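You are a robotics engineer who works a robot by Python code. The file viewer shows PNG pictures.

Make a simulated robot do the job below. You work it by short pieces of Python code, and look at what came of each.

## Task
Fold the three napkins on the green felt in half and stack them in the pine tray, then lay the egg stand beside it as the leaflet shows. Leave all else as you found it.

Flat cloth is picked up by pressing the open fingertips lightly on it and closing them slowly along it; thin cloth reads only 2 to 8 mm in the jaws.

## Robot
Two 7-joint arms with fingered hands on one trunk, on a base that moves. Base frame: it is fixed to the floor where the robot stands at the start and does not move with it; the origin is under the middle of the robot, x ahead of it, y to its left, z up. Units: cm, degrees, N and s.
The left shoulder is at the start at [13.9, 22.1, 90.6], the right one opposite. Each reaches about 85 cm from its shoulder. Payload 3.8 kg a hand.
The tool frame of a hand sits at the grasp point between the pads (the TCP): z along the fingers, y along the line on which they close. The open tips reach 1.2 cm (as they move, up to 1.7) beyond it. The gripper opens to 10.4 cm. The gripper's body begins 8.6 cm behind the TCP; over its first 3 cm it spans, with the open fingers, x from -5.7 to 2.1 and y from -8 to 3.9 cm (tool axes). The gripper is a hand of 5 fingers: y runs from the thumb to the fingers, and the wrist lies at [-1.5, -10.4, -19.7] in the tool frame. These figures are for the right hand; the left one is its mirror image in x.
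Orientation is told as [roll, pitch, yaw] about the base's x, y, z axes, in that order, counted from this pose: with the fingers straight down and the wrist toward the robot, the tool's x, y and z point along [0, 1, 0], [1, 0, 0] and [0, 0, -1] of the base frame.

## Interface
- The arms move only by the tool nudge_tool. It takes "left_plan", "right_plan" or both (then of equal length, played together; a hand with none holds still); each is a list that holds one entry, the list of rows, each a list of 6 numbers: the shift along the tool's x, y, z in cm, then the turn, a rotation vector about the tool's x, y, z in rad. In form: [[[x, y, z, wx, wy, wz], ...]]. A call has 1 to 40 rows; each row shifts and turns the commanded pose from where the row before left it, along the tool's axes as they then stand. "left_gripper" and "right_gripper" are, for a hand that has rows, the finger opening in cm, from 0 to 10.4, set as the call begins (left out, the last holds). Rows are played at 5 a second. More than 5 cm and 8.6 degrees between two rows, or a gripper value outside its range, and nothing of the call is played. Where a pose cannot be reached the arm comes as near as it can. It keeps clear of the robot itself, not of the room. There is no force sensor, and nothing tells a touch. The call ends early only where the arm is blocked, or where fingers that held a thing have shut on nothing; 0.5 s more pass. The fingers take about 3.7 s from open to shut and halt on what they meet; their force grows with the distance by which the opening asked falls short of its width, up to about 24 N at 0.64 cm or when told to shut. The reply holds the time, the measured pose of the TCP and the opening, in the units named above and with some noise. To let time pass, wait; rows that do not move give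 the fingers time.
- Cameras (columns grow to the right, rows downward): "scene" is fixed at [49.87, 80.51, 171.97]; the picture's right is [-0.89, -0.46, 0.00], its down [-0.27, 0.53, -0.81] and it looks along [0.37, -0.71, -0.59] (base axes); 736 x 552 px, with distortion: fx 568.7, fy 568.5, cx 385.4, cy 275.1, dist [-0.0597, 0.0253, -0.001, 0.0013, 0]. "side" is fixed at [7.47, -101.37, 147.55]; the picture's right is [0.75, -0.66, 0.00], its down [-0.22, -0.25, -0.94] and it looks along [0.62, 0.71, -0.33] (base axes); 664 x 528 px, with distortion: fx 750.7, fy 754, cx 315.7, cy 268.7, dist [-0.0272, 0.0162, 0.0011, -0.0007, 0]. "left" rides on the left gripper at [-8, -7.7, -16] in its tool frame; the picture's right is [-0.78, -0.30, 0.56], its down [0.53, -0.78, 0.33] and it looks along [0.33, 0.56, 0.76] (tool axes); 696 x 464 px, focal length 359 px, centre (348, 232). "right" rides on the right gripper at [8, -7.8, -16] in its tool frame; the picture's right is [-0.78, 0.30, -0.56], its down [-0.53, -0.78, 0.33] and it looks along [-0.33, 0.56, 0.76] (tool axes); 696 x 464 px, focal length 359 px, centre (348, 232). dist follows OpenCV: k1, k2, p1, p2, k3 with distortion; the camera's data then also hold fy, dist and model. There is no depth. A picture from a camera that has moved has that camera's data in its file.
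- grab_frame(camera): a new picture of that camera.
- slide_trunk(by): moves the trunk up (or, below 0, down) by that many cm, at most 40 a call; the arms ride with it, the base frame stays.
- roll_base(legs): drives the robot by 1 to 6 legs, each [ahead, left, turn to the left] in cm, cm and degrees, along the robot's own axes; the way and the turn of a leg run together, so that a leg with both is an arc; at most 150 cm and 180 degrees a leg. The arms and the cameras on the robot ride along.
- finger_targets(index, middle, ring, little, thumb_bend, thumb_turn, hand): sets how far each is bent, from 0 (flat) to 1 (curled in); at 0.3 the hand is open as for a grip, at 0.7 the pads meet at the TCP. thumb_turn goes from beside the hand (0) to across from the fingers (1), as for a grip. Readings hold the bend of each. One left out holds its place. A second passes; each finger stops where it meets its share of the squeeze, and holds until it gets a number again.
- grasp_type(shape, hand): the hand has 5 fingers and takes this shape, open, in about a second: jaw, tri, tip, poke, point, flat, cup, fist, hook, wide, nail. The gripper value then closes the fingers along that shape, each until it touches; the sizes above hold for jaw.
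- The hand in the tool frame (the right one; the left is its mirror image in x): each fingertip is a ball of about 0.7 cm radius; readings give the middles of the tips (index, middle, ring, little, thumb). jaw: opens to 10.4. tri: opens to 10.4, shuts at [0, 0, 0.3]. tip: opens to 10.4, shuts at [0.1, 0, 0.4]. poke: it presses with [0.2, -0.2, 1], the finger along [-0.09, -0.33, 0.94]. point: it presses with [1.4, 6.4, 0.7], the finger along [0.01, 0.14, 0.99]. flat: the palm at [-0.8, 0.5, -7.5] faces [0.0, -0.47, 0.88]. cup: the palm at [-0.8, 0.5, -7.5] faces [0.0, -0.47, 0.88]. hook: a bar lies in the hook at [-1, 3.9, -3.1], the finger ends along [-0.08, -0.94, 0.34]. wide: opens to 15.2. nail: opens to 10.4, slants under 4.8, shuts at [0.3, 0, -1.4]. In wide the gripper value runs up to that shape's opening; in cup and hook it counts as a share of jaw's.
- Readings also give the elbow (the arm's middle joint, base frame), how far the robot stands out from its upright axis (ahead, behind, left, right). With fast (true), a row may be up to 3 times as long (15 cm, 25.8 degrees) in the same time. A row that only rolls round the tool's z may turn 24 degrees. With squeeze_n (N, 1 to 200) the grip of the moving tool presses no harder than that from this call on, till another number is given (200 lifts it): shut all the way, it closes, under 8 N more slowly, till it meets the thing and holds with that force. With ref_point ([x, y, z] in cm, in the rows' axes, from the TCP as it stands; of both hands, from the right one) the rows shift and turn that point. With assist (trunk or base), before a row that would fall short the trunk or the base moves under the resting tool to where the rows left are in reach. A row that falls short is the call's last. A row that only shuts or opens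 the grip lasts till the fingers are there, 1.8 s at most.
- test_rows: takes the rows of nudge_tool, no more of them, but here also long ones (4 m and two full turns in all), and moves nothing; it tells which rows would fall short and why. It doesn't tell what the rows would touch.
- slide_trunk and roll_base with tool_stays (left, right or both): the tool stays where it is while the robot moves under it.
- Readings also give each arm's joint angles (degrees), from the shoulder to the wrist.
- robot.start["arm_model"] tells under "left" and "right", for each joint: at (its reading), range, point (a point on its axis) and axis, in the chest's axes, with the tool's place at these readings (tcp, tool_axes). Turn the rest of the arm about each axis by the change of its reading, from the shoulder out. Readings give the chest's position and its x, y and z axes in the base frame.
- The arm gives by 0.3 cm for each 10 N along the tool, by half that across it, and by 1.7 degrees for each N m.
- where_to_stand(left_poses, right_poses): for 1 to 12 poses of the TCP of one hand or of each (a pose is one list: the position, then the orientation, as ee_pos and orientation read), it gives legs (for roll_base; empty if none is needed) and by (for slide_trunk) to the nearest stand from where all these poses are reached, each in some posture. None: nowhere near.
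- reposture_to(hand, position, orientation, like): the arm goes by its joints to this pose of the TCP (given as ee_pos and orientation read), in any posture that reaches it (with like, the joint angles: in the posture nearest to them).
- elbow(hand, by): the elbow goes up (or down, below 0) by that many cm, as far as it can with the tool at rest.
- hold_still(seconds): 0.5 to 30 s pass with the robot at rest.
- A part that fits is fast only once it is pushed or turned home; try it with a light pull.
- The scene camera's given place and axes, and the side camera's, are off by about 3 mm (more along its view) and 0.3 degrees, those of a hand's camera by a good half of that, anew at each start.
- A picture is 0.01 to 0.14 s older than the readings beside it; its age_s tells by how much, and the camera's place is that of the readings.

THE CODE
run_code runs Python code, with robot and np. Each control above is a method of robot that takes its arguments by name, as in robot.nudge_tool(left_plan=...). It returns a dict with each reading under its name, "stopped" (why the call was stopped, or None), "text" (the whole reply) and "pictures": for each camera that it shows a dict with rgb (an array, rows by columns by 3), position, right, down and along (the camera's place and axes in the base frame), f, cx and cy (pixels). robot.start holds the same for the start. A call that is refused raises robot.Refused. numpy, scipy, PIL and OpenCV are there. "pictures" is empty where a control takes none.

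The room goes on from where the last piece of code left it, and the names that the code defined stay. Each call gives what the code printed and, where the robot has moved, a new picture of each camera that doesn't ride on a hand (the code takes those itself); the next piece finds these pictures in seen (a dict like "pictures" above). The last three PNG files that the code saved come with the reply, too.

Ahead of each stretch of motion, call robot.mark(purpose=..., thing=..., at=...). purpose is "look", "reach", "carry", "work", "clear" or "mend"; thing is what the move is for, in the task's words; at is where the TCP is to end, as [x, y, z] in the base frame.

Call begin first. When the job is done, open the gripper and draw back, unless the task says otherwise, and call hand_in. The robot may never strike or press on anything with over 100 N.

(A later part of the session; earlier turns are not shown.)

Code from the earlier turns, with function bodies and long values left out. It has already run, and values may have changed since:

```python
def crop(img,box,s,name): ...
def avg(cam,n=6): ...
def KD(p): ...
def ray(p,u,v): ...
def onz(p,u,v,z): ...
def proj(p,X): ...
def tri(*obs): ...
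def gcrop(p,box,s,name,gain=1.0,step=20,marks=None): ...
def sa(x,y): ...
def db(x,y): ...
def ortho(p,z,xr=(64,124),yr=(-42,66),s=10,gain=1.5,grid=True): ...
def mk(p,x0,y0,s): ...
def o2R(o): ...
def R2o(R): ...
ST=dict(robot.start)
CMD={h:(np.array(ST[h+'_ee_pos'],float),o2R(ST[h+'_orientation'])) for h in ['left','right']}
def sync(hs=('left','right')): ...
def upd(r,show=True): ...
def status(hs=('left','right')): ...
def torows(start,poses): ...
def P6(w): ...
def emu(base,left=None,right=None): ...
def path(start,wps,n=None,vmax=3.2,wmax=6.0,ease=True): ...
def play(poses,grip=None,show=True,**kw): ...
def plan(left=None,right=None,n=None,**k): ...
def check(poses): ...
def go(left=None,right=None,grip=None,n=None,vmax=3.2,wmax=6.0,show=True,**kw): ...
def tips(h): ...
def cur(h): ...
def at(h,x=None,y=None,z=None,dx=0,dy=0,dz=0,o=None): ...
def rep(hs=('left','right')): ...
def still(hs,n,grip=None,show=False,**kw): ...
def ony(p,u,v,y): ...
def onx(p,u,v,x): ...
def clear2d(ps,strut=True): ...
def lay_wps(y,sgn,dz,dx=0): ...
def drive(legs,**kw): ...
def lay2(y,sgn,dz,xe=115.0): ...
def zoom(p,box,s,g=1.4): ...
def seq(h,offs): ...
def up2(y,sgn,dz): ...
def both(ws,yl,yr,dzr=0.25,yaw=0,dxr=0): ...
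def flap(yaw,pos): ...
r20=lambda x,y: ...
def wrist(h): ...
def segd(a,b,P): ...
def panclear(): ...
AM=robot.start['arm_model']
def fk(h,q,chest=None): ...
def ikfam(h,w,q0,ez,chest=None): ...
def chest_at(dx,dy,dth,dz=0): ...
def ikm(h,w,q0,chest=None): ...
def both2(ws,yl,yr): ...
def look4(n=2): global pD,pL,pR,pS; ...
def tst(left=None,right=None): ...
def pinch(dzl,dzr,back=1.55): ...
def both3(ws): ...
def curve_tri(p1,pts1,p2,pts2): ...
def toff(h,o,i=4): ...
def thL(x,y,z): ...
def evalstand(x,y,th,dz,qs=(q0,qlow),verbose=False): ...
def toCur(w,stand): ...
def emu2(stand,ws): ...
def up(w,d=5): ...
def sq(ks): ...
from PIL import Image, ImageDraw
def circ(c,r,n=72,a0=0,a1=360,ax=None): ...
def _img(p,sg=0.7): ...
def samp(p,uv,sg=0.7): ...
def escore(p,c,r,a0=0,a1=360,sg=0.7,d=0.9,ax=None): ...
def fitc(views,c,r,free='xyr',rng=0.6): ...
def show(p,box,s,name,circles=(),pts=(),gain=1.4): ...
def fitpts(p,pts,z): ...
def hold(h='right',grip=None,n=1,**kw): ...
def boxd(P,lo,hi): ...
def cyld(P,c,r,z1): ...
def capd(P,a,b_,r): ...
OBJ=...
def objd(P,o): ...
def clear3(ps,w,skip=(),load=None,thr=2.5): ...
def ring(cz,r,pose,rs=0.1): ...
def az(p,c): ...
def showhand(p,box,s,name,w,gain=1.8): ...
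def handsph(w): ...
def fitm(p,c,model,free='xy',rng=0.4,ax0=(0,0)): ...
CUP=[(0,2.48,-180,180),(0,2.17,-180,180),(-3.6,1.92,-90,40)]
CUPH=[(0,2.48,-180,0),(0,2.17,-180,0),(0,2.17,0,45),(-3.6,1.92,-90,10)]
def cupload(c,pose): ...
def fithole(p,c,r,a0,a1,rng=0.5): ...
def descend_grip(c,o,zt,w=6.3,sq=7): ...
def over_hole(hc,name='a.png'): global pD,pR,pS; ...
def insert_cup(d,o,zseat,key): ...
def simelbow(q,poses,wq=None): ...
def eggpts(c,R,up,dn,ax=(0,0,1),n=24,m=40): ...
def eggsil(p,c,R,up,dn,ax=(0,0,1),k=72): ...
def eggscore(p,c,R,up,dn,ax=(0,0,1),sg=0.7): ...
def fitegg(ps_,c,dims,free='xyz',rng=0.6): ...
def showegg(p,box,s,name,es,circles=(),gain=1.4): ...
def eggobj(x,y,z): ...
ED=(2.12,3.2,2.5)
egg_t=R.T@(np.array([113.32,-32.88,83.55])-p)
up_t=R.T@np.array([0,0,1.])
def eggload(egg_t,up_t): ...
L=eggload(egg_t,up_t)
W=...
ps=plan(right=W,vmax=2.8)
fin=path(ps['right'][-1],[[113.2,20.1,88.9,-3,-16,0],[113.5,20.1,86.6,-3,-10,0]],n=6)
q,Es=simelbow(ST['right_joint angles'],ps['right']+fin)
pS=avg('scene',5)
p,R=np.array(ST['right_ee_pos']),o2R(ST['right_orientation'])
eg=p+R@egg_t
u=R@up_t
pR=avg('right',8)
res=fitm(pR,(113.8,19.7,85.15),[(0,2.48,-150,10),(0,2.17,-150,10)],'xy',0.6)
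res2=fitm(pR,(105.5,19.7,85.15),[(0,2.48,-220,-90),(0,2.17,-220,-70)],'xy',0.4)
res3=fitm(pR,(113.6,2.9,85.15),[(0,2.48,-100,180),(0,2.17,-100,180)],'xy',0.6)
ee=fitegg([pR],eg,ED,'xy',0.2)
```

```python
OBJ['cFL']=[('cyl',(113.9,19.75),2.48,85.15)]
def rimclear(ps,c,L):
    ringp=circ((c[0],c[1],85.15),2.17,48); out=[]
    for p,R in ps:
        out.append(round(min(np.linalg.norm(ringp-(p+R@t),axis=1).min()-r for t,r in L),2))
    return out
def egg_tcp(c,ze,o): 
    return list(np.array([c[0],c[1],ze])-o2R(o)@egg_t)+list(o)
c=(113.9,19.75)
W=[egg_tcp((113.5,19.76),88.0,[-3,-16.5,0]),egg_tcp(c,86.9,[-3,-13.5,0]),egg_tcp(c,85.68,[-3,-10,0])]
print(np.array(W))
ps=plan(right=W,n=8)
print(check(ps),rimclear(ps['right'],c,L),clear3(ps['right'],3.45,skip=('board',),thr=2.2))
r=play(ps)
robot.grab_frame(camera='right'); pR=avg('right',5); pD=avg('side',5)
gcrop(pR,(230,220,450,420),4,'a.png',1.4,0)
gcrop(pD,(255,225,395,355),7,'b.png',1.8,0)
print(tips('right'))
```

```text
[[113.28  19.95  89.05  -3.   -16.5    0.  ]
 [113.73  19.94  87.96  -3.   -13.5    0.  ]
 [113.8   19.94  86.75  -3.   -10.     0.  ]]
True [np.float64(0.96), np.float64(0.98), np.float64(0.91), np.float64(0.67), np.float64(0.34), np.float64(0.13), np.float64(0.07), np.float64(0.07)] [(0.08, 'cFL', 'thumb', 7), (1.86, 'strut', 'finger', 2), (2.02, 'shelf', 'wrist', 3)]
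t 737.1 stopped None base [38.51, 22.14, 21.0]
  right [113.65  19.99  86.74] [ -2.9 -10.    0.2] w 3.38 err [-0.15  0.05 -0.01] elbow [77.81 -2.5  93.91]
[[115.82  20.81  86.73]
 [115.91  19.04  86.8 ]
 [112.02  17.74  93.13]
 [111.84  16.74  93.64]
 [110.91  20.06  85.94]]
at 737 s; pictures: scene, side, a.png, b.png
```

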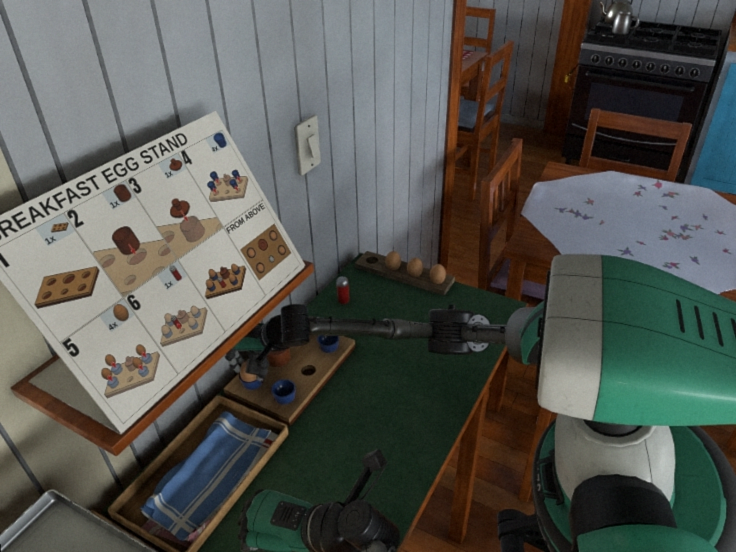

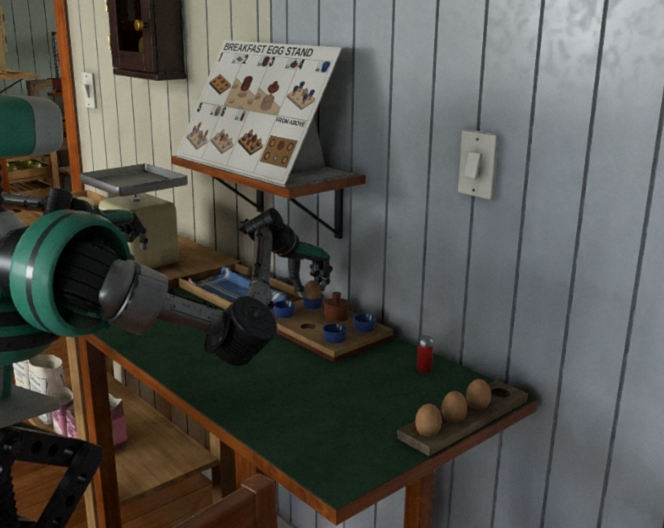

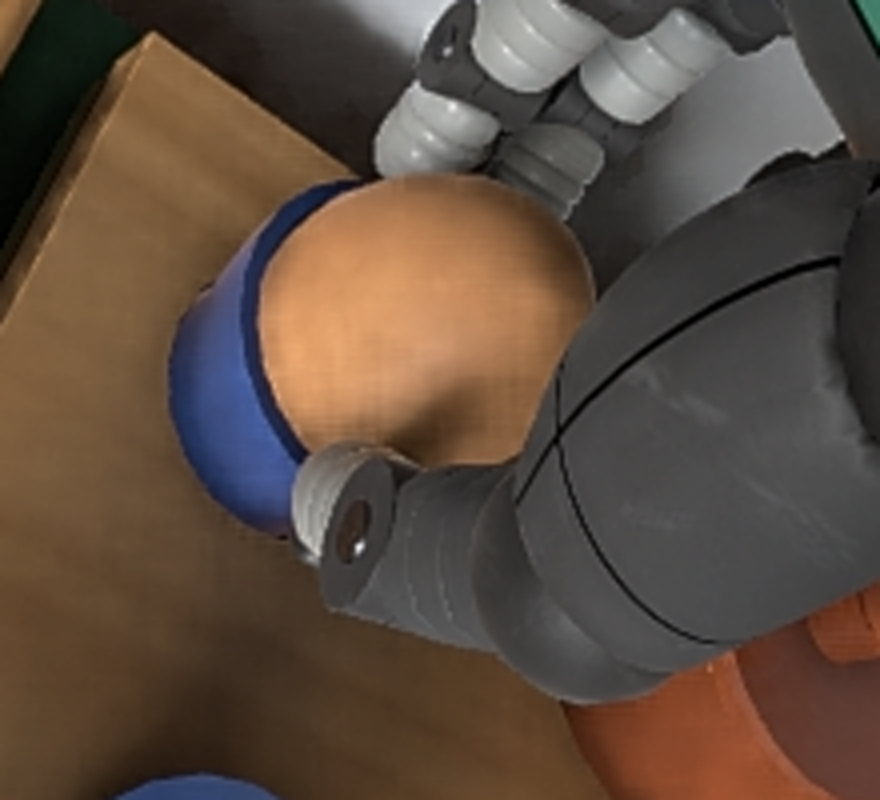

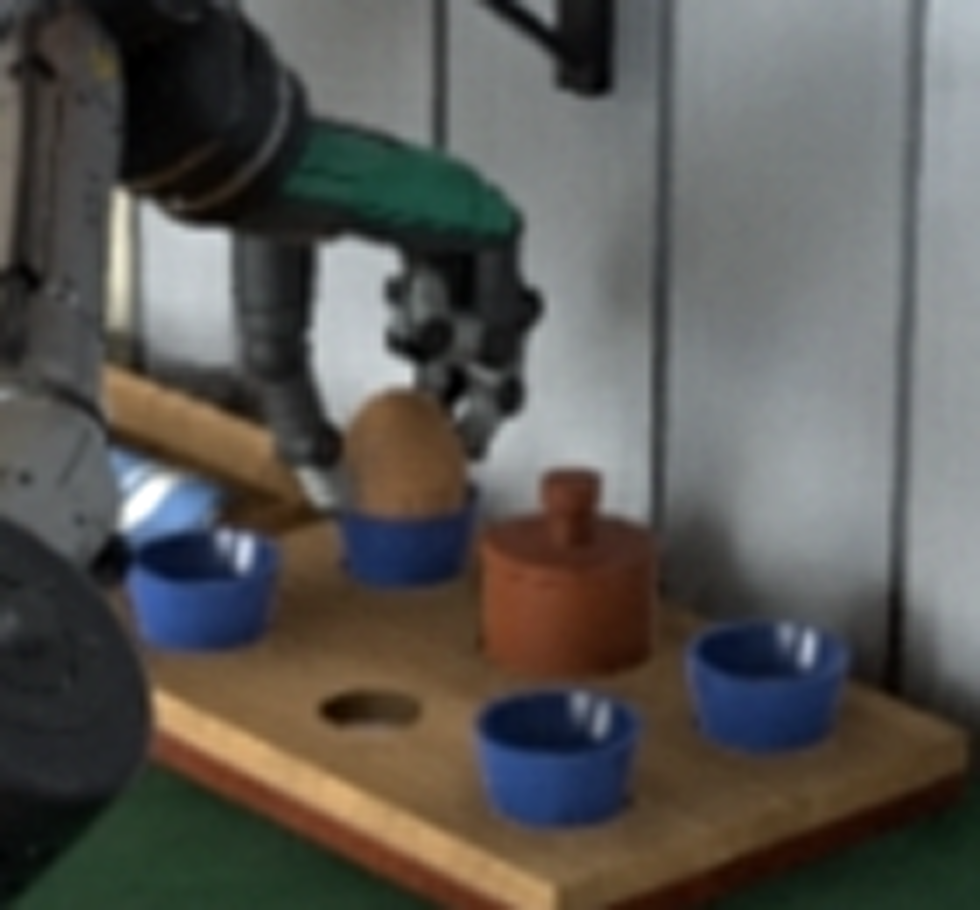

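```python
robot.mark(purpose='clear',thing='egg',at=list(CMD['right'][0]))
r=hold(grip=5.9,n=1)
robot.grab_frame(camera='right'); pR=avg('right',5); pD=avg('side',5)
gcrop(pR,(230,220,450,420),4,'a.png',1.4,0)
gcrop(pD,(255,225,395,355),7,'b.png',1.8,0)
print(tips('right'))
print(fitegg([pR],(113.8,19.8,85.1),ED,'xy',0.2))
```

```text
t 738.8 stopped None base [38.51, 22.14, 21.0]
  right [113.65  19.97  86.77] [ -2.9 -10.    0.2] w 6.16 err [-0.15  0.03  0.02] elbow [77.81 -2.5  93.91]
[[117.35  20.92  86.98]
 [117.19  19.14  87.16]
 [111.99  17.74  92.31]
 [111.68  16.62  92.99]
 [109.98  19.93  85.8 ]]
(([np.float64(114.35215164184572), np.float64(19.474620590209963), 85.1], 2.12, 3.2, 2.5, (0.0, 0.0, 1)), 1.04)
at 739 s; pictures: scene, side, a.png, b.png
```

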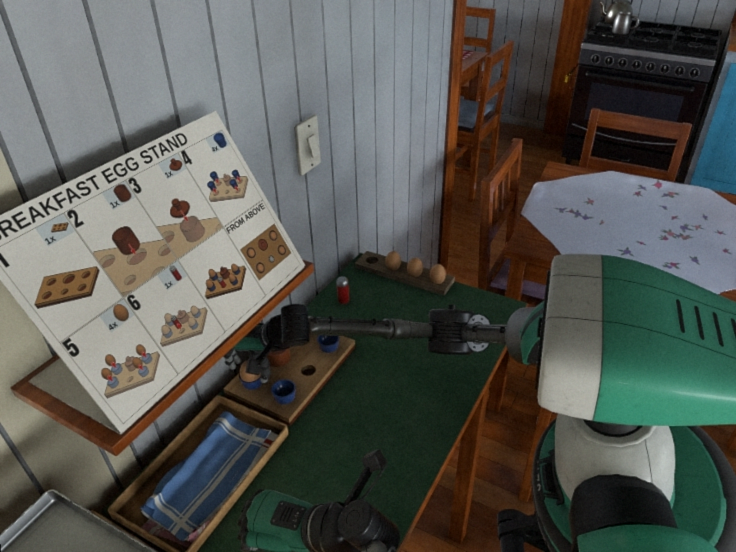

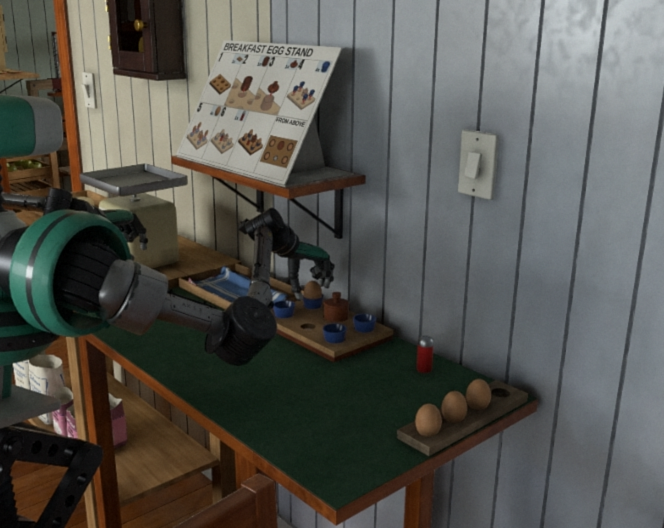

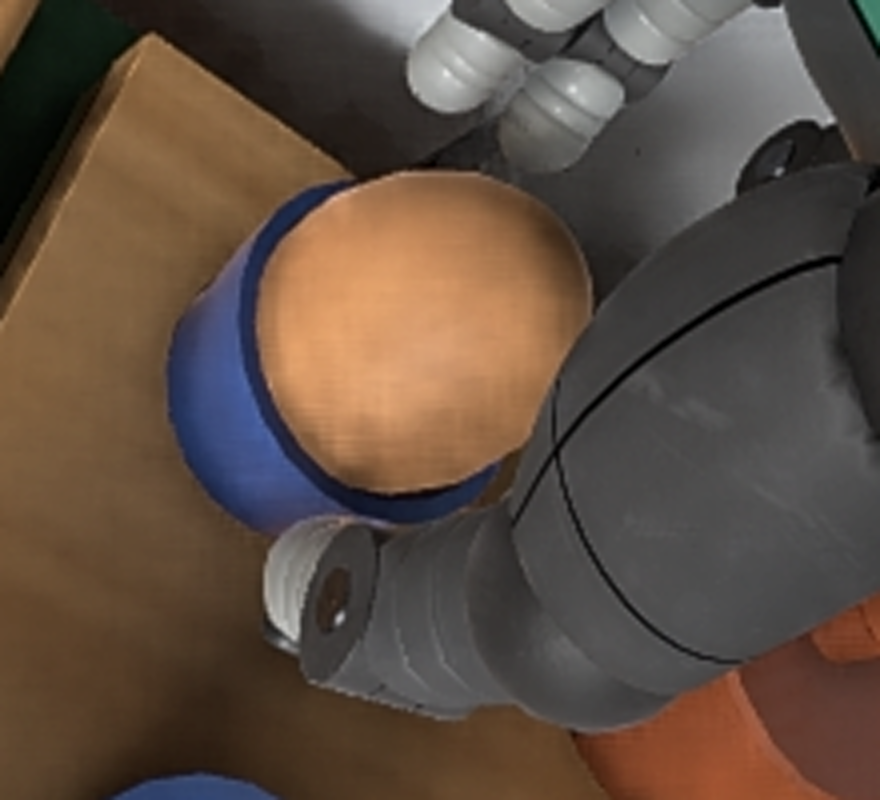

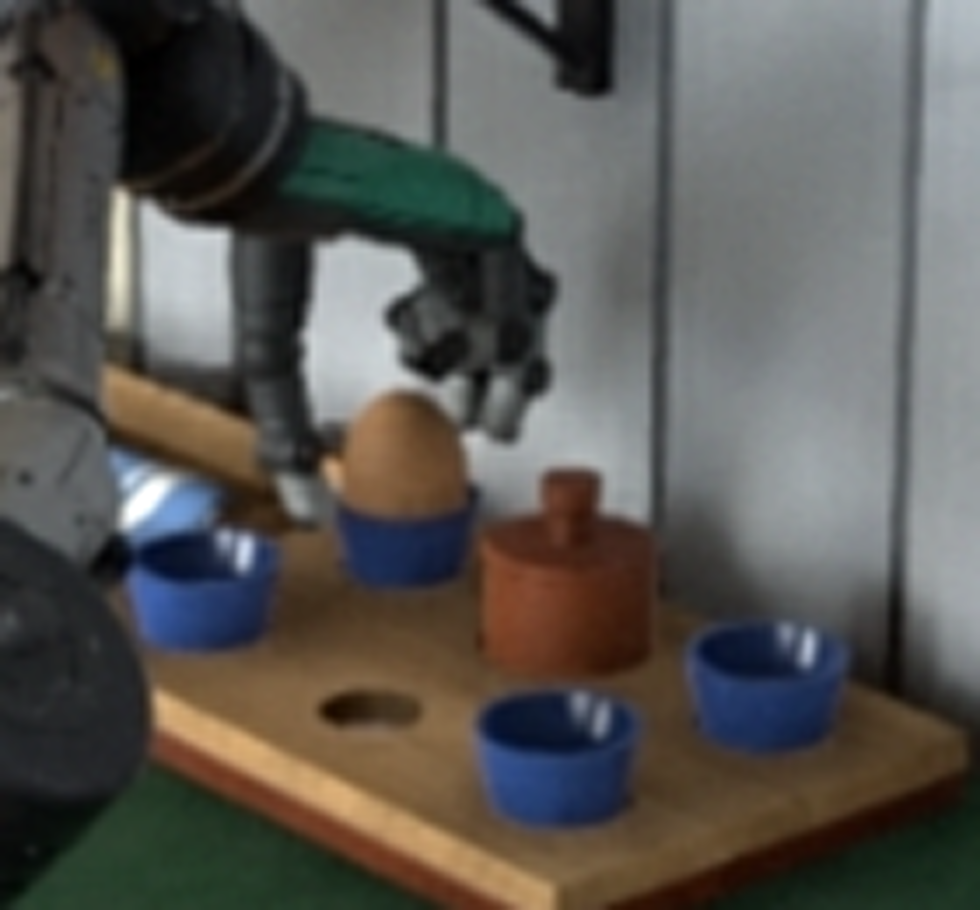

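```python
OBJ['eFL']=eggobj(113.85,19.75,85.65)
for k,x in (('e1',93.4),('e2',100.05),('e3',106.66)): OBJ[k]=eggobj(x,-32.7,83.55)
W=[[113.5,19.3,88.3,-3,-17,0],[112.5,17.3,89.6,-3,-22,-1],[108.0,13.5,90.3,-3,-21,-5],[104.8,2,90.6,-3,-15,-14],[104.5,-16,91.0,-3,-9,-29],[106.2,-30.0,90.0,-3,-6,-39],[106.68,-32.55,88.6,-3,-6,-40]]
ps=plan(right=W,vmax=3.2)
print(len(ps['right']),check(ps)); print(clear3(ps['right'],6.0,thr=2.5))
for i in range(8): print(i,ps['right'][i][0],clear3([ps['right'][i]],6.0,thr=1.8))
q,Es=simelbow(ST['right_joint angles'],ps['right']); print(q,Es[::3])
```

```text
27 True
[(0.61, 'cFL', 'thumb', 0), (0.62, 'eFL', 'thumb', 0), (1.44, 'cNL', 'thumb', 0), (2.09, 'strut', 'wrist', 0), (2.2, 'pot', 'finger', 6), (2.22, 'board', 'thumb', 0), (2.23, 'shelf', 'wrist', 0), (2.24, 'e3', 'thumb', 26)]
0 [113.8   19.94  86.83] [(0.61, 'cFL', 'thumb', 0), (0.62, 'eFL', 'thumb', 0), (1.44, 'cNL', 'thumb', 0)]
1 [113.78  19.9   87.09] [(0.63, 'eFL', 'thumb', 0), (0.7, 'cFL', 'thumb', 0), (1.55, 'cNL', 'thumb', 0)]
2 [113.71  19.74  87.53] [(0.71, 'eFL', 'thumb', 0), (0.93, 'cFL', 'thumb', 0), (1.73, 'cNL', 'thumb', 0)]
3 [113.53  19.37  88.19] [(0.89, 'eFL', 'thumb', 0), (1.38, 'cFL', 'thumb', 0)]
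4 [112.97  18.14  89.21] [(1.78, 'eFL', 'finger', 0)]
5 [111.61  16.41  89.85] []
6 [109.13  14.7   90.19] []
7 [107.51  12.56  90.35] []
[  1.09  75.44  28.07  75.4   42.   -69.84  41.14] [[ 77.8   -2.52  93.88]
 [ 77.01  -4.18  93.43]
 [ 74.18  -9.78  93.4 ]
 [ 70.83 -15.54  95.87]
 [ 67.19 -20.41 101.2 ]
 [ 64.24 -21.81 100.93]
 [ 63.11 -21.71  99.12]
 [ 63.84 -21.84 100.45]
 [ 64.41 -21.86 101.43]]
at 739 s; pictures: scene, side
```

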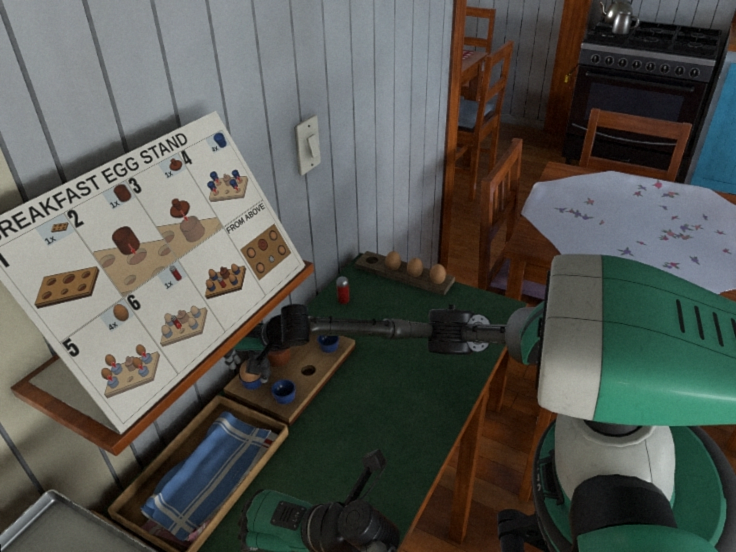

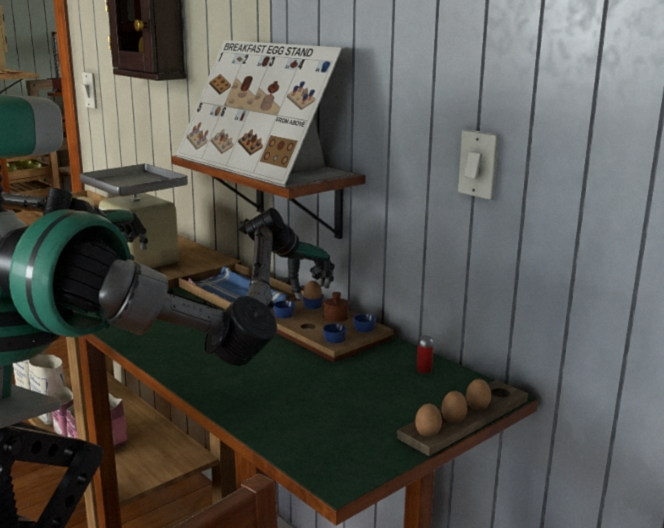

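```python
robot.mark(purpose='reach',thing='egg',at=[106.68,-32.55,84.7])
r=play(ps)
robot.grab_frame(camera='right'); pR=avg('right',6); pD=avg('side',4); pS=avg('scene',4)
ee=fitegg([pR],(106.66,-32.7,83.55),ED,'xy',0.4); print(ee)
showegg(pR,np.array((180,220,450,464)),3,'a.png',[ee[0]])
gcrop(pS,(200,280,370,430),5,'b.png',1.5,0)
```

```text
t 744.7 stopped None base [38.51, 22.14, 21.0]
  right [106.59 -32.55  88.66] [ -3.1  -6.  -39.7] w 6.12 err [-0.09  0.    0.06] elbow [ 64.6  -21.51 100.39]
(([np.float64(106.62245267868043), np.float64(-32.74613518714905), 83.55], 2.12, 3.2, 2.5, (0.0, 0.0, 1)), 0.8)
at 745 s; pictures: scene, side, a.png, b.png
```

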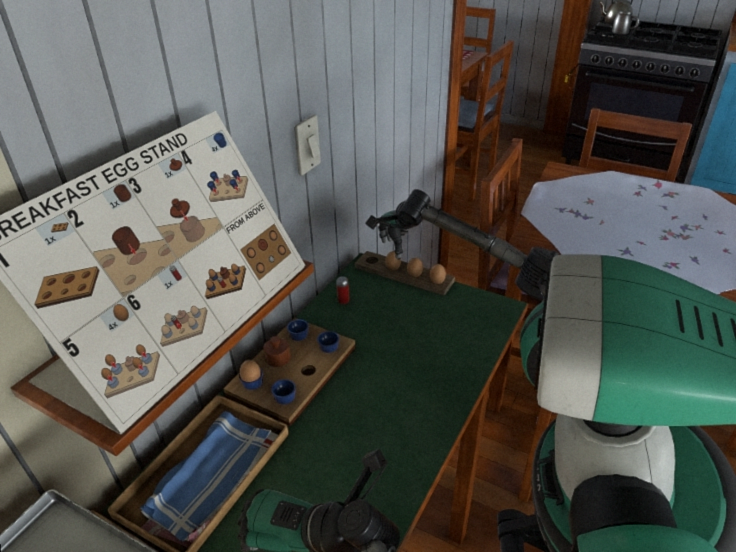

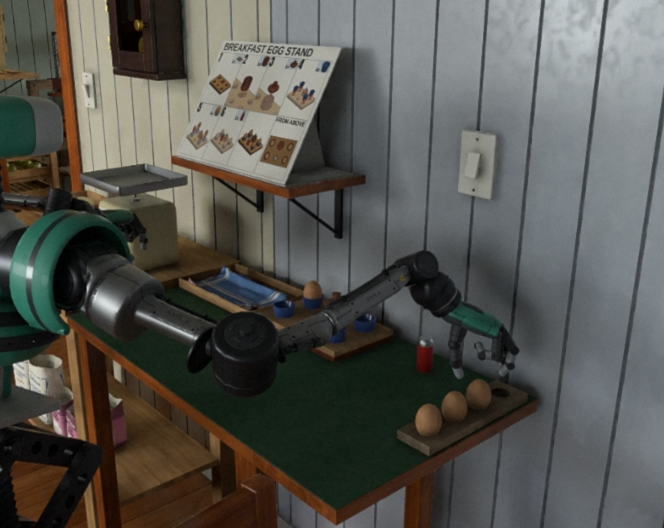

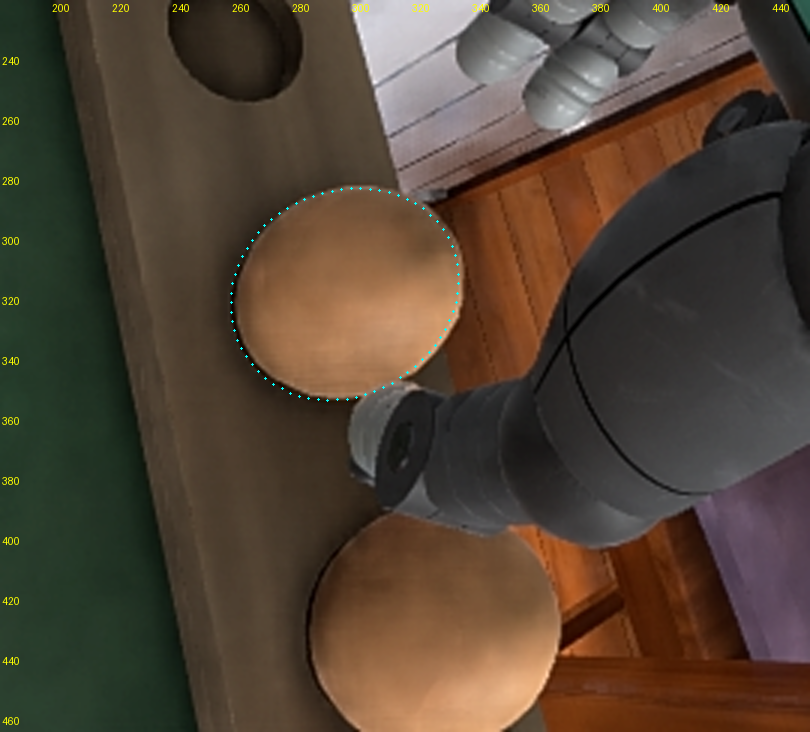

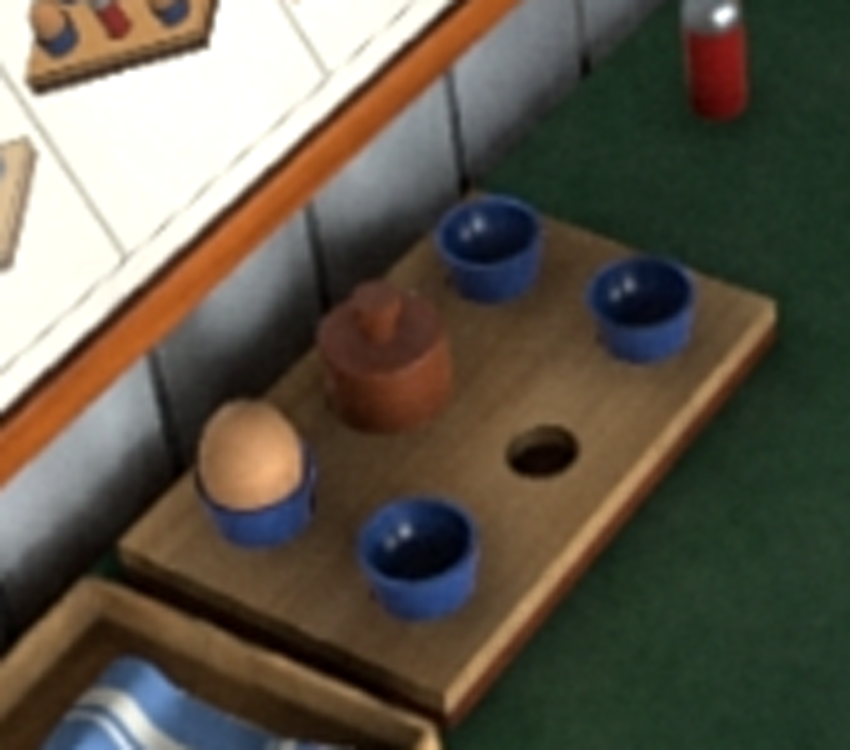

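```python
def grab_egg(key,c,z=84.55,o=(-3,-6,-40)):
    W=[[c[0]+0.1,c[1]+0.1,z]+list(o)]
    ps=plan(right=W,n=5)
    cl=clear3(ps['right'],6.0,thr=1.5); print(cl); assert check(ps) and (not cl or cl[0][0]>0.15)
    play(ps)
    hold(grip=0,n=1,squeeze_n=5)
    print(tips('right'))
    robot.grab_frame(camera='right'); p=avg('right',5)
    ee=fitegg([p],(c[0],c[1],83.55),ED,'xy',0.2); print(ee)
    showegg(p,np.array((230,220,450,420)),4,'a.png',[ee[0]])
    return p,ee
pR0,ee=grab_egg('e3',(106.65,-32.8))
```

```text
[(0.56, 'e3', 'thumb', 4), (0.97, 'rack', 'thumb', 4), (1.42, 'e2', 'thumb', 4)]
t 745.9 stopped None base [38.51, 22.14, 21.0]
  right [106.6  -32.72  84.62] [ -3.1  -6.  -39.8] w 6.12 err [-0.15 -0.02  0.07] elbow [ 64.2  -21.41  99.4 ]
t 747.6 stopped None base [38.51, 22.14, 21.0]
  right [106.63 -32.72  84.55] [ -3.   -6.  -39.8] w 3.34 err [-0.12 -0.02  0.  ] elbow [ 64.2  -21.41  99.4 ]
[[108.9  -33.46  84.38]
 [107.86 -34.93  84.47]
 [104.18 -33.59  90.47]
 [103.35 -34.32  91.05]
 [104.53 -30.98  83.95]]
(([np.float64(106.66558525085449), np.float64(-32.855070228576636), 83.55], 2.12, 3.2, 2.5, (0.0, 0.0, 1)), 0.71)
at 748 s; pictures: scene, side, a.png
```

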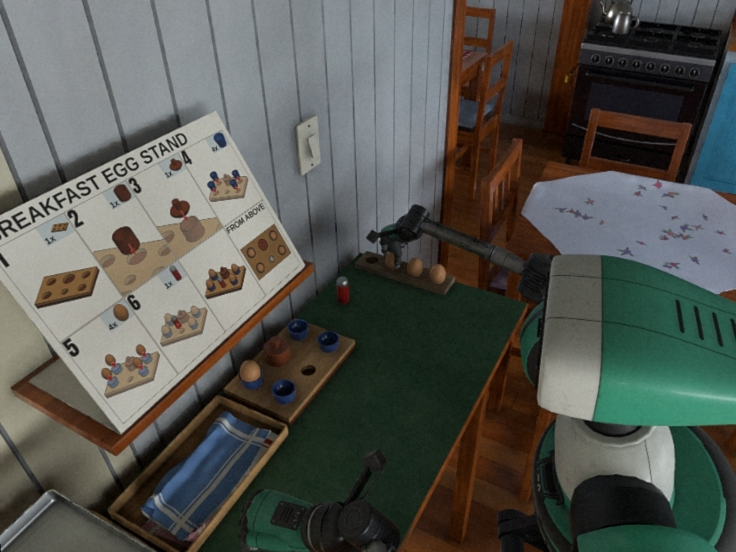

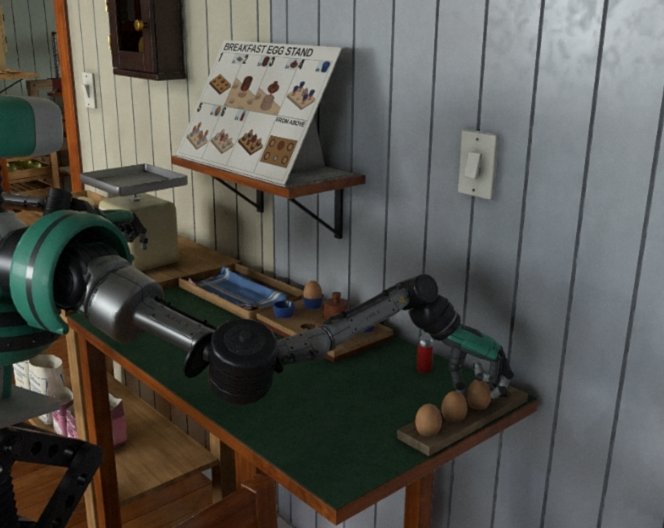

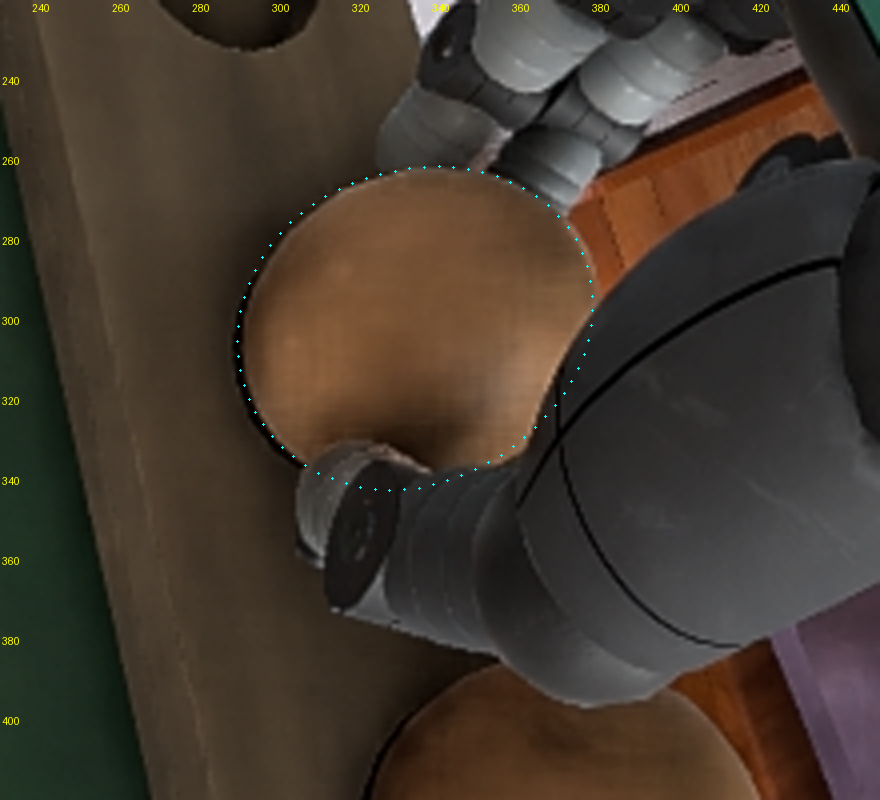

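```python
def set_egg(c):
    global egg_t,up_t,L
    p,R=np.array(ST['right_ee_pos']),o2R(ST['right_orientation'])
    egg_t=R.T@(np.array(c)-p); up_t=R.T@np.array([0,0,1.]); L=eggload(egg_t,up_t); print(egg_t,up_t)
set_egg((106.66,-32.9,83.55)); OBJ.pop('e3',None)
p=CMD['right'][0]
W=[[p[0],p[1]+0.05,86.8,-3,-6,-40],[106.8,-29,89.6,-3,-6,-37],[106.6,-16,90.8,-3,-6,-27],[108.6,-5.5,90.4,-3,-6,-15],[112.3,1.9,89.7,-3,-6,-8]]
ps=plan(right=W,vmax=2.6)
print(len(ps['right']),check(ps)); cl=clear3(ps['right'],3.4,load=L,thr=2.5); print(cl)
print(np.array([q[0] for q in ps['right'][:6]]))
fin=[(np.array(egg_tcp((113.5,2.9),85.65,[-3,-6,-8])[:3]),o2R([-3,-6,-8]))]
print(clear3(fin,6.0,thr=2.5))
robot.mark(purpose='carry',thing='egg',at=list(fin[0][0]))
r=play(ps)
robot.grab_frame(camera='right'); pR=avg('right',8)
res=fitm(pR,(113.5,2.9,85.15),[(0,2.48,-150,10),(0,2.17,-150,10)],'xy',0.6); print(res[:3])
p,R=np.array(ST['right_ee_pos']),o2R(ST['right_orientation']); eg=p+R@egg_t; u=R@up_t; print(eg)
showegg(pR,np.array((190,240,420,464)),4,'a.png',[(eg,2.12,3.2,2.5,u)],circles=res[3])
```

```text
[-0.07  0.03  1.01] [-0.05  0.1  -0.99]
22 True
[(-0.81, 'rack', 'load', 0), (0.87, 'felt', 'load', 0), (1.05, 'cFR', 'load', 21), (1.93, 'e2', 'thumb', 0)]
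[[106.75 -32.7   84.79]
 [106.75 -32.69  85.49]
 [106.75 -32.66  86.54]
 [106.76 -32.22  87.72]
 [106.79 -30.48  89.04]
 [106.8  -28.28  89.74]]
[(0.74, 'cFR', 'thumb', 0), (1.45, 'cNR', 'thumb', 0), (2.32, 'board', 'thumb', 0)]
t 752.5 stopped None base [38.51, 22.14, 21.0]
  right [112.19   1.96  89.72] [-3.  -5.9 -7.9] w 3.27 err [-0.11  0.06  0.02] elbow [ 73.7  -13.4   97.09]
(array([113.6 ,   2.62,  85.15]), array([0., 0., 1.]), 1.303)
[112.31   1.82  88.72]
at 753 s; pictures: scene, side, a.png
```

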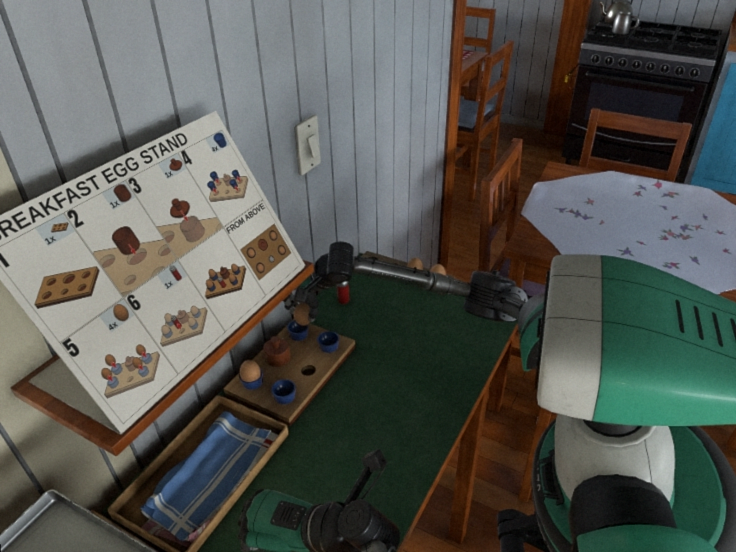

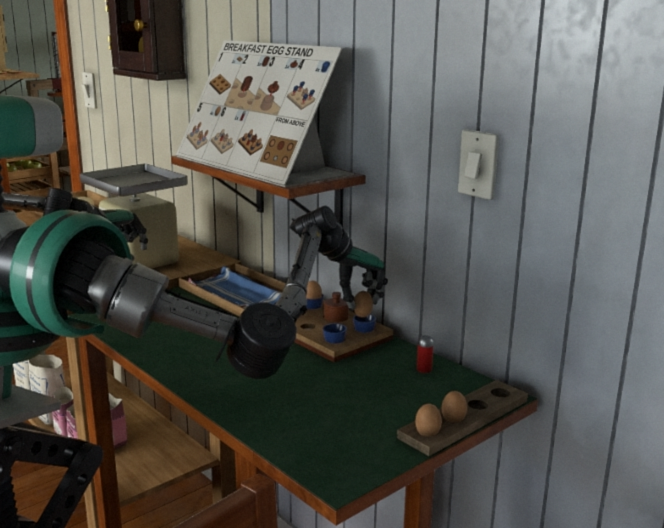

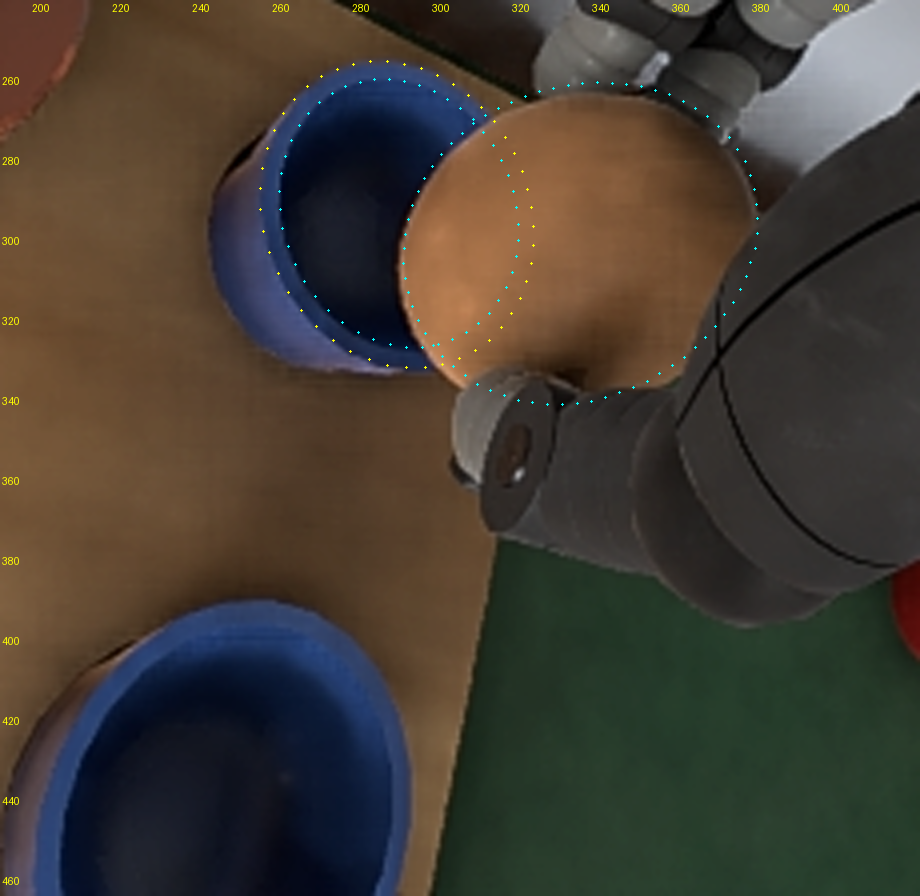

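```python
egg_t=np.array([-0.11,-0.1,1.05]); L=eggload(egg_t,up_t)
c=(113.62,2.67); OBJ['cFR']=[('cyl',c,2.48,85.15)]
o=[-3,-6,-8]
def lower_egg(c,o,ze=85.62,mid=None):
    W=[egg_tcp(c,87.6,mid or o),egg_tcp(c,ze,o)]
    for w in W: w[0]+=0.08
    ps=plan(right=W,n=8)
    print(np.array(W),check(ps),rimclear(ps['right'],c,L),clear3(ps['right'],3.4,skip=('board',),thr=2.0))
    play(ps)
    robot.grab_frame(camera='right'); pR=avg('right',5); pD=avg('side',5)
    gcrop(pR,(230,220,450,420),4,'a.png',1.4,0)
    gcrop(pD,(255,225,395,355),7,'b.png',1.8,0)
    print(tips('right'))
lower_egg(c,o)
```

```text
[[113.71   2.83  88.65  -3.    -6.    -8.  ]
 [113.71   2.83  86.67  -3.    -6.    -8.  ]] True [np.float64(1.04), np.float64(1.05), np.float64(1.08), np.float64(0.83), np.float64(0.48), np.float64(0.16), np.float64(0.01), np.float64(-0.01)] [(0.17, 'cFR', 'thumb', 7)]
t 754.4 stopped None base [38.51, 22.14, 21.0]
  right [113.63   2.88  86.68] [-3.  -5.9 -7.9] w 3.27 err [-0.08  0.05  0.01] elbow [ 74.11 -12.09  95.89]
[[115.81   3.45  86.42]
 [115.76   1.67  86.54]
 [112.05   0.95  93.12]
 [111.86  -0.24  93.64]
 [110.75   3.27  86.12]]
at 754 s; pictures: scene, side, a.png, b.png
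```

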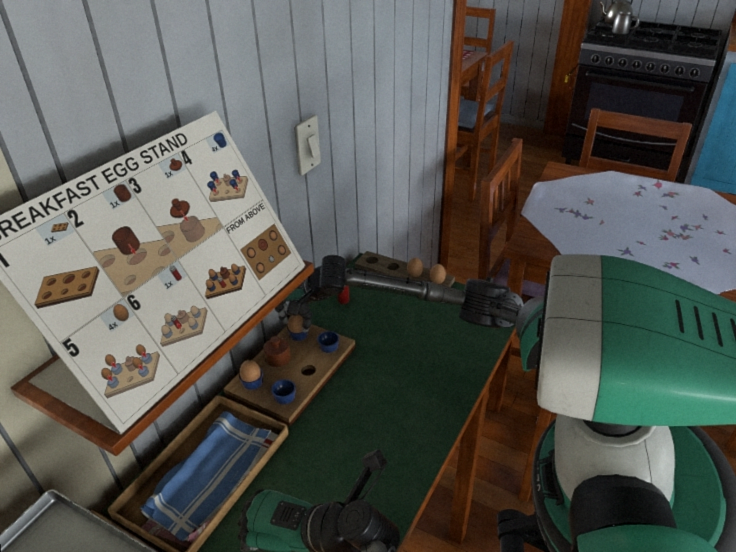

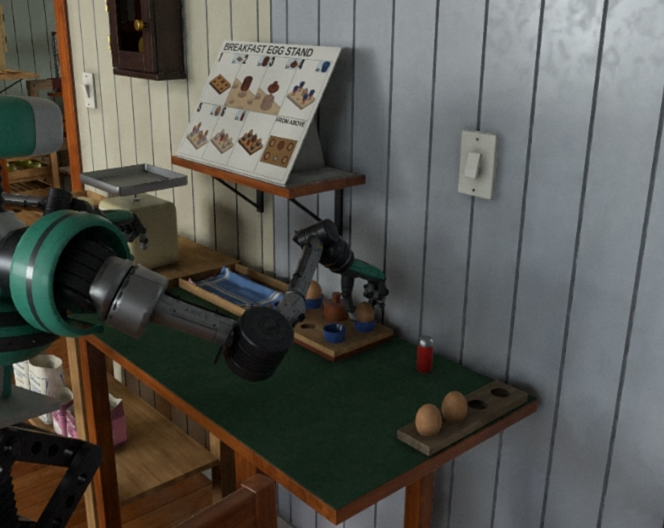

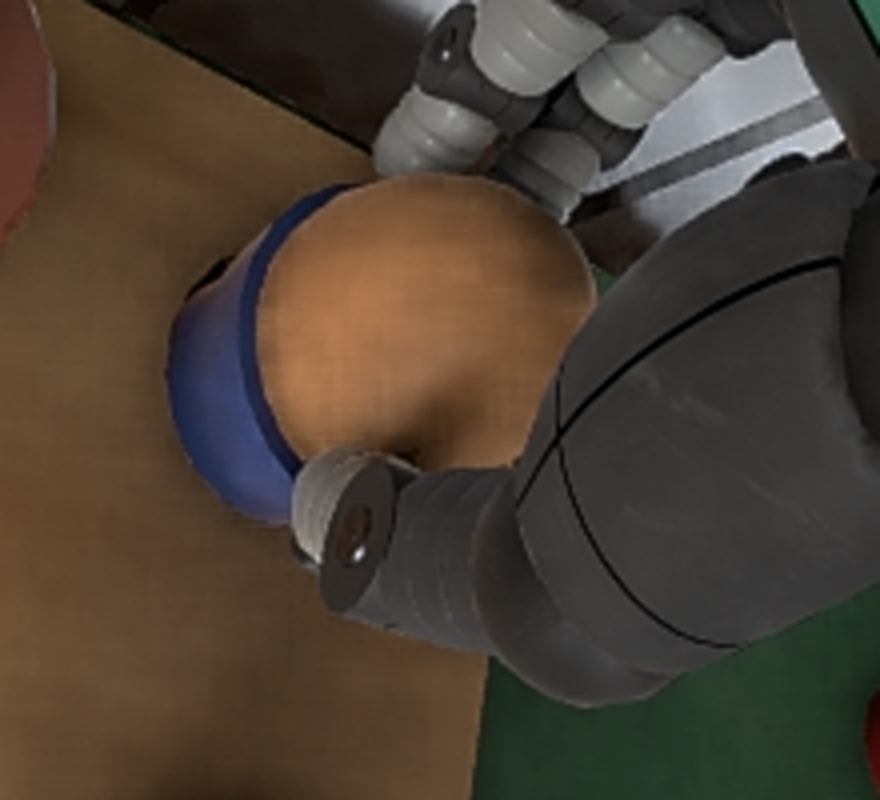

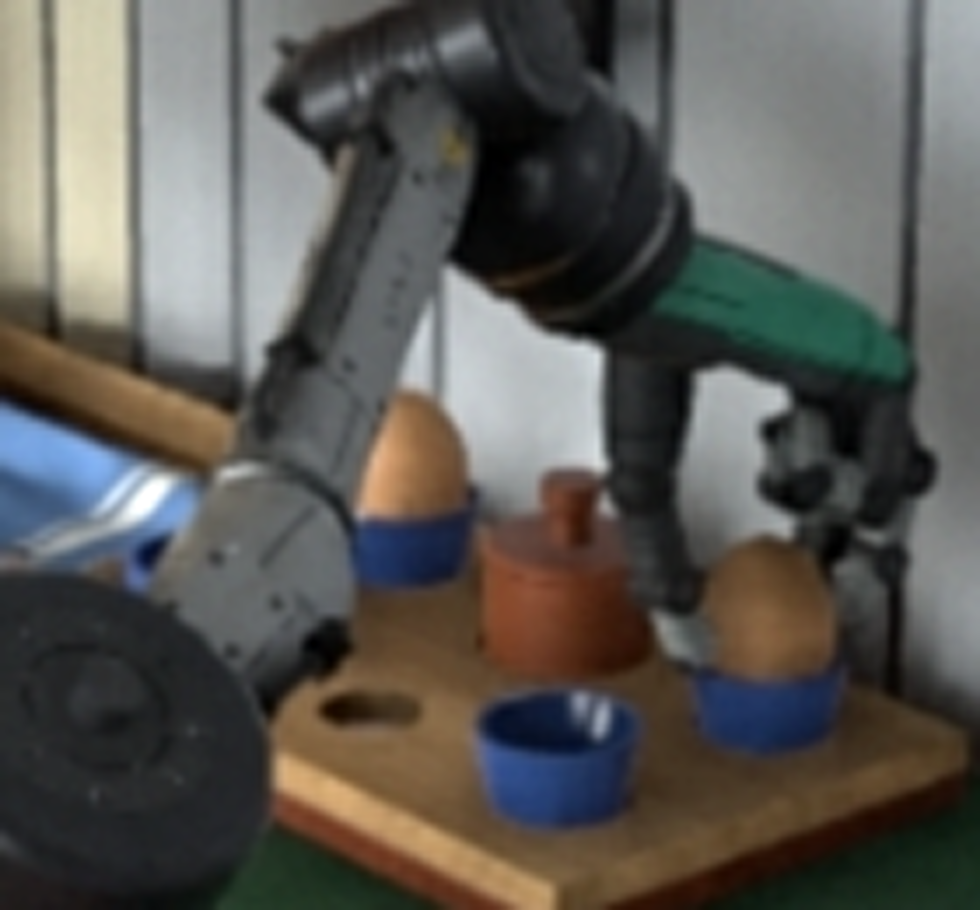

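```python
OBJ['eFR']=eggobj(113.62,2.67,85.65)
p=CMD['right'][0]
W=[[p[0]-0.1,p[1]-0.4,88.8,-3,-6,-8],[112.0,-1.5,90.9,-3,-6,-11],[105.0,-14,91.2,-3,-6,-26],[100.6,-29.0,90.2,-3,-6,-38],[100.1,-32.65,88.6,-3,-6,-40]]
ps=plan(right=W,vmax=3.2)
print(len(ps['right']),check(ps)); cl=clear3(ps['right'],6.0,thr=2.2); print(cl)
q,Es=simelbow(ST['right_joint angles'],ps['right']); print(q,Es[::3])
assert cl[0][0]>0.4
robot.mark(purpose='clear',thing='egg',at=list(CMD['right'][0]))
r=hold(grip=5.9,n=1)
robot.grab_frame(camera='right'); pR=avg('right',4)
gcrop(pR,(230,220,450,420),3,'c.png',1.4,0)
robot.mark(purpose='reach',thing='egg',at=[100.15,-32.7,84.55])
r=play(ps)
robot.grab_frame(camera='right'); pR=avg('right',6); pS=avg('scene',4)
ee=fitegg([pR],(100.05,-32.7,83.55),ED,'xy',0.4); print(ee)
showegg(pR,np.array((180,220,450,464)),3,'a.png',[ee[0]])
gcrop(pS,(200,280,370,430),5,'b.png',1.5,0)
```

```text
19 True
[(0.62, 'eFR', 'thumb', 0), (0.82, 'cFR', 'thumb', 0), (1.87, 'cNR', 'thumb', 0), (2.17, 'e2', 'thumb', 18)]
[ -5.61  58.29  49.61  91.93  31.   -80.85  31.93] [[ 74.25 -12.02  95.98]
 [ 73.84 -13.41  97.34]
 [ 69.17 -19.02 100.6 ]
 [ 64.5  -21.25  99.35]
 [ 61.7  -20.98  95.93]
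 [ 60.43 -20.87  94.9 ]
 [ 60.12 -20.8   94.59]]
t 756.1 stopped None base [38.51, 22.14, 21.0]
  right [113.61   2.88  86.73] [-3.  -5.9 -7.9] w 5.81 err [-0.1   0.05  0.06] elbow [ 74.11 -12.09  95.89]
t 760.5 stopped None base [38.51, 22.14, 21.0]
  right [100.   -32.65  88.72] [ -2.8  -6.  -39.8] w 5.81 err [-0.1  -0.    0.12] elbow [ 59.79 -21.03  94.91]
(([np.float64(99.95077623367308), np.float64(-32.81077376365662), 83.55], 2.12, 3.2, 2.5, (0.0, 0.0, 1)), 0.77)
at 760 s; pictures: scene, side, c.png, a.png, b.png
```

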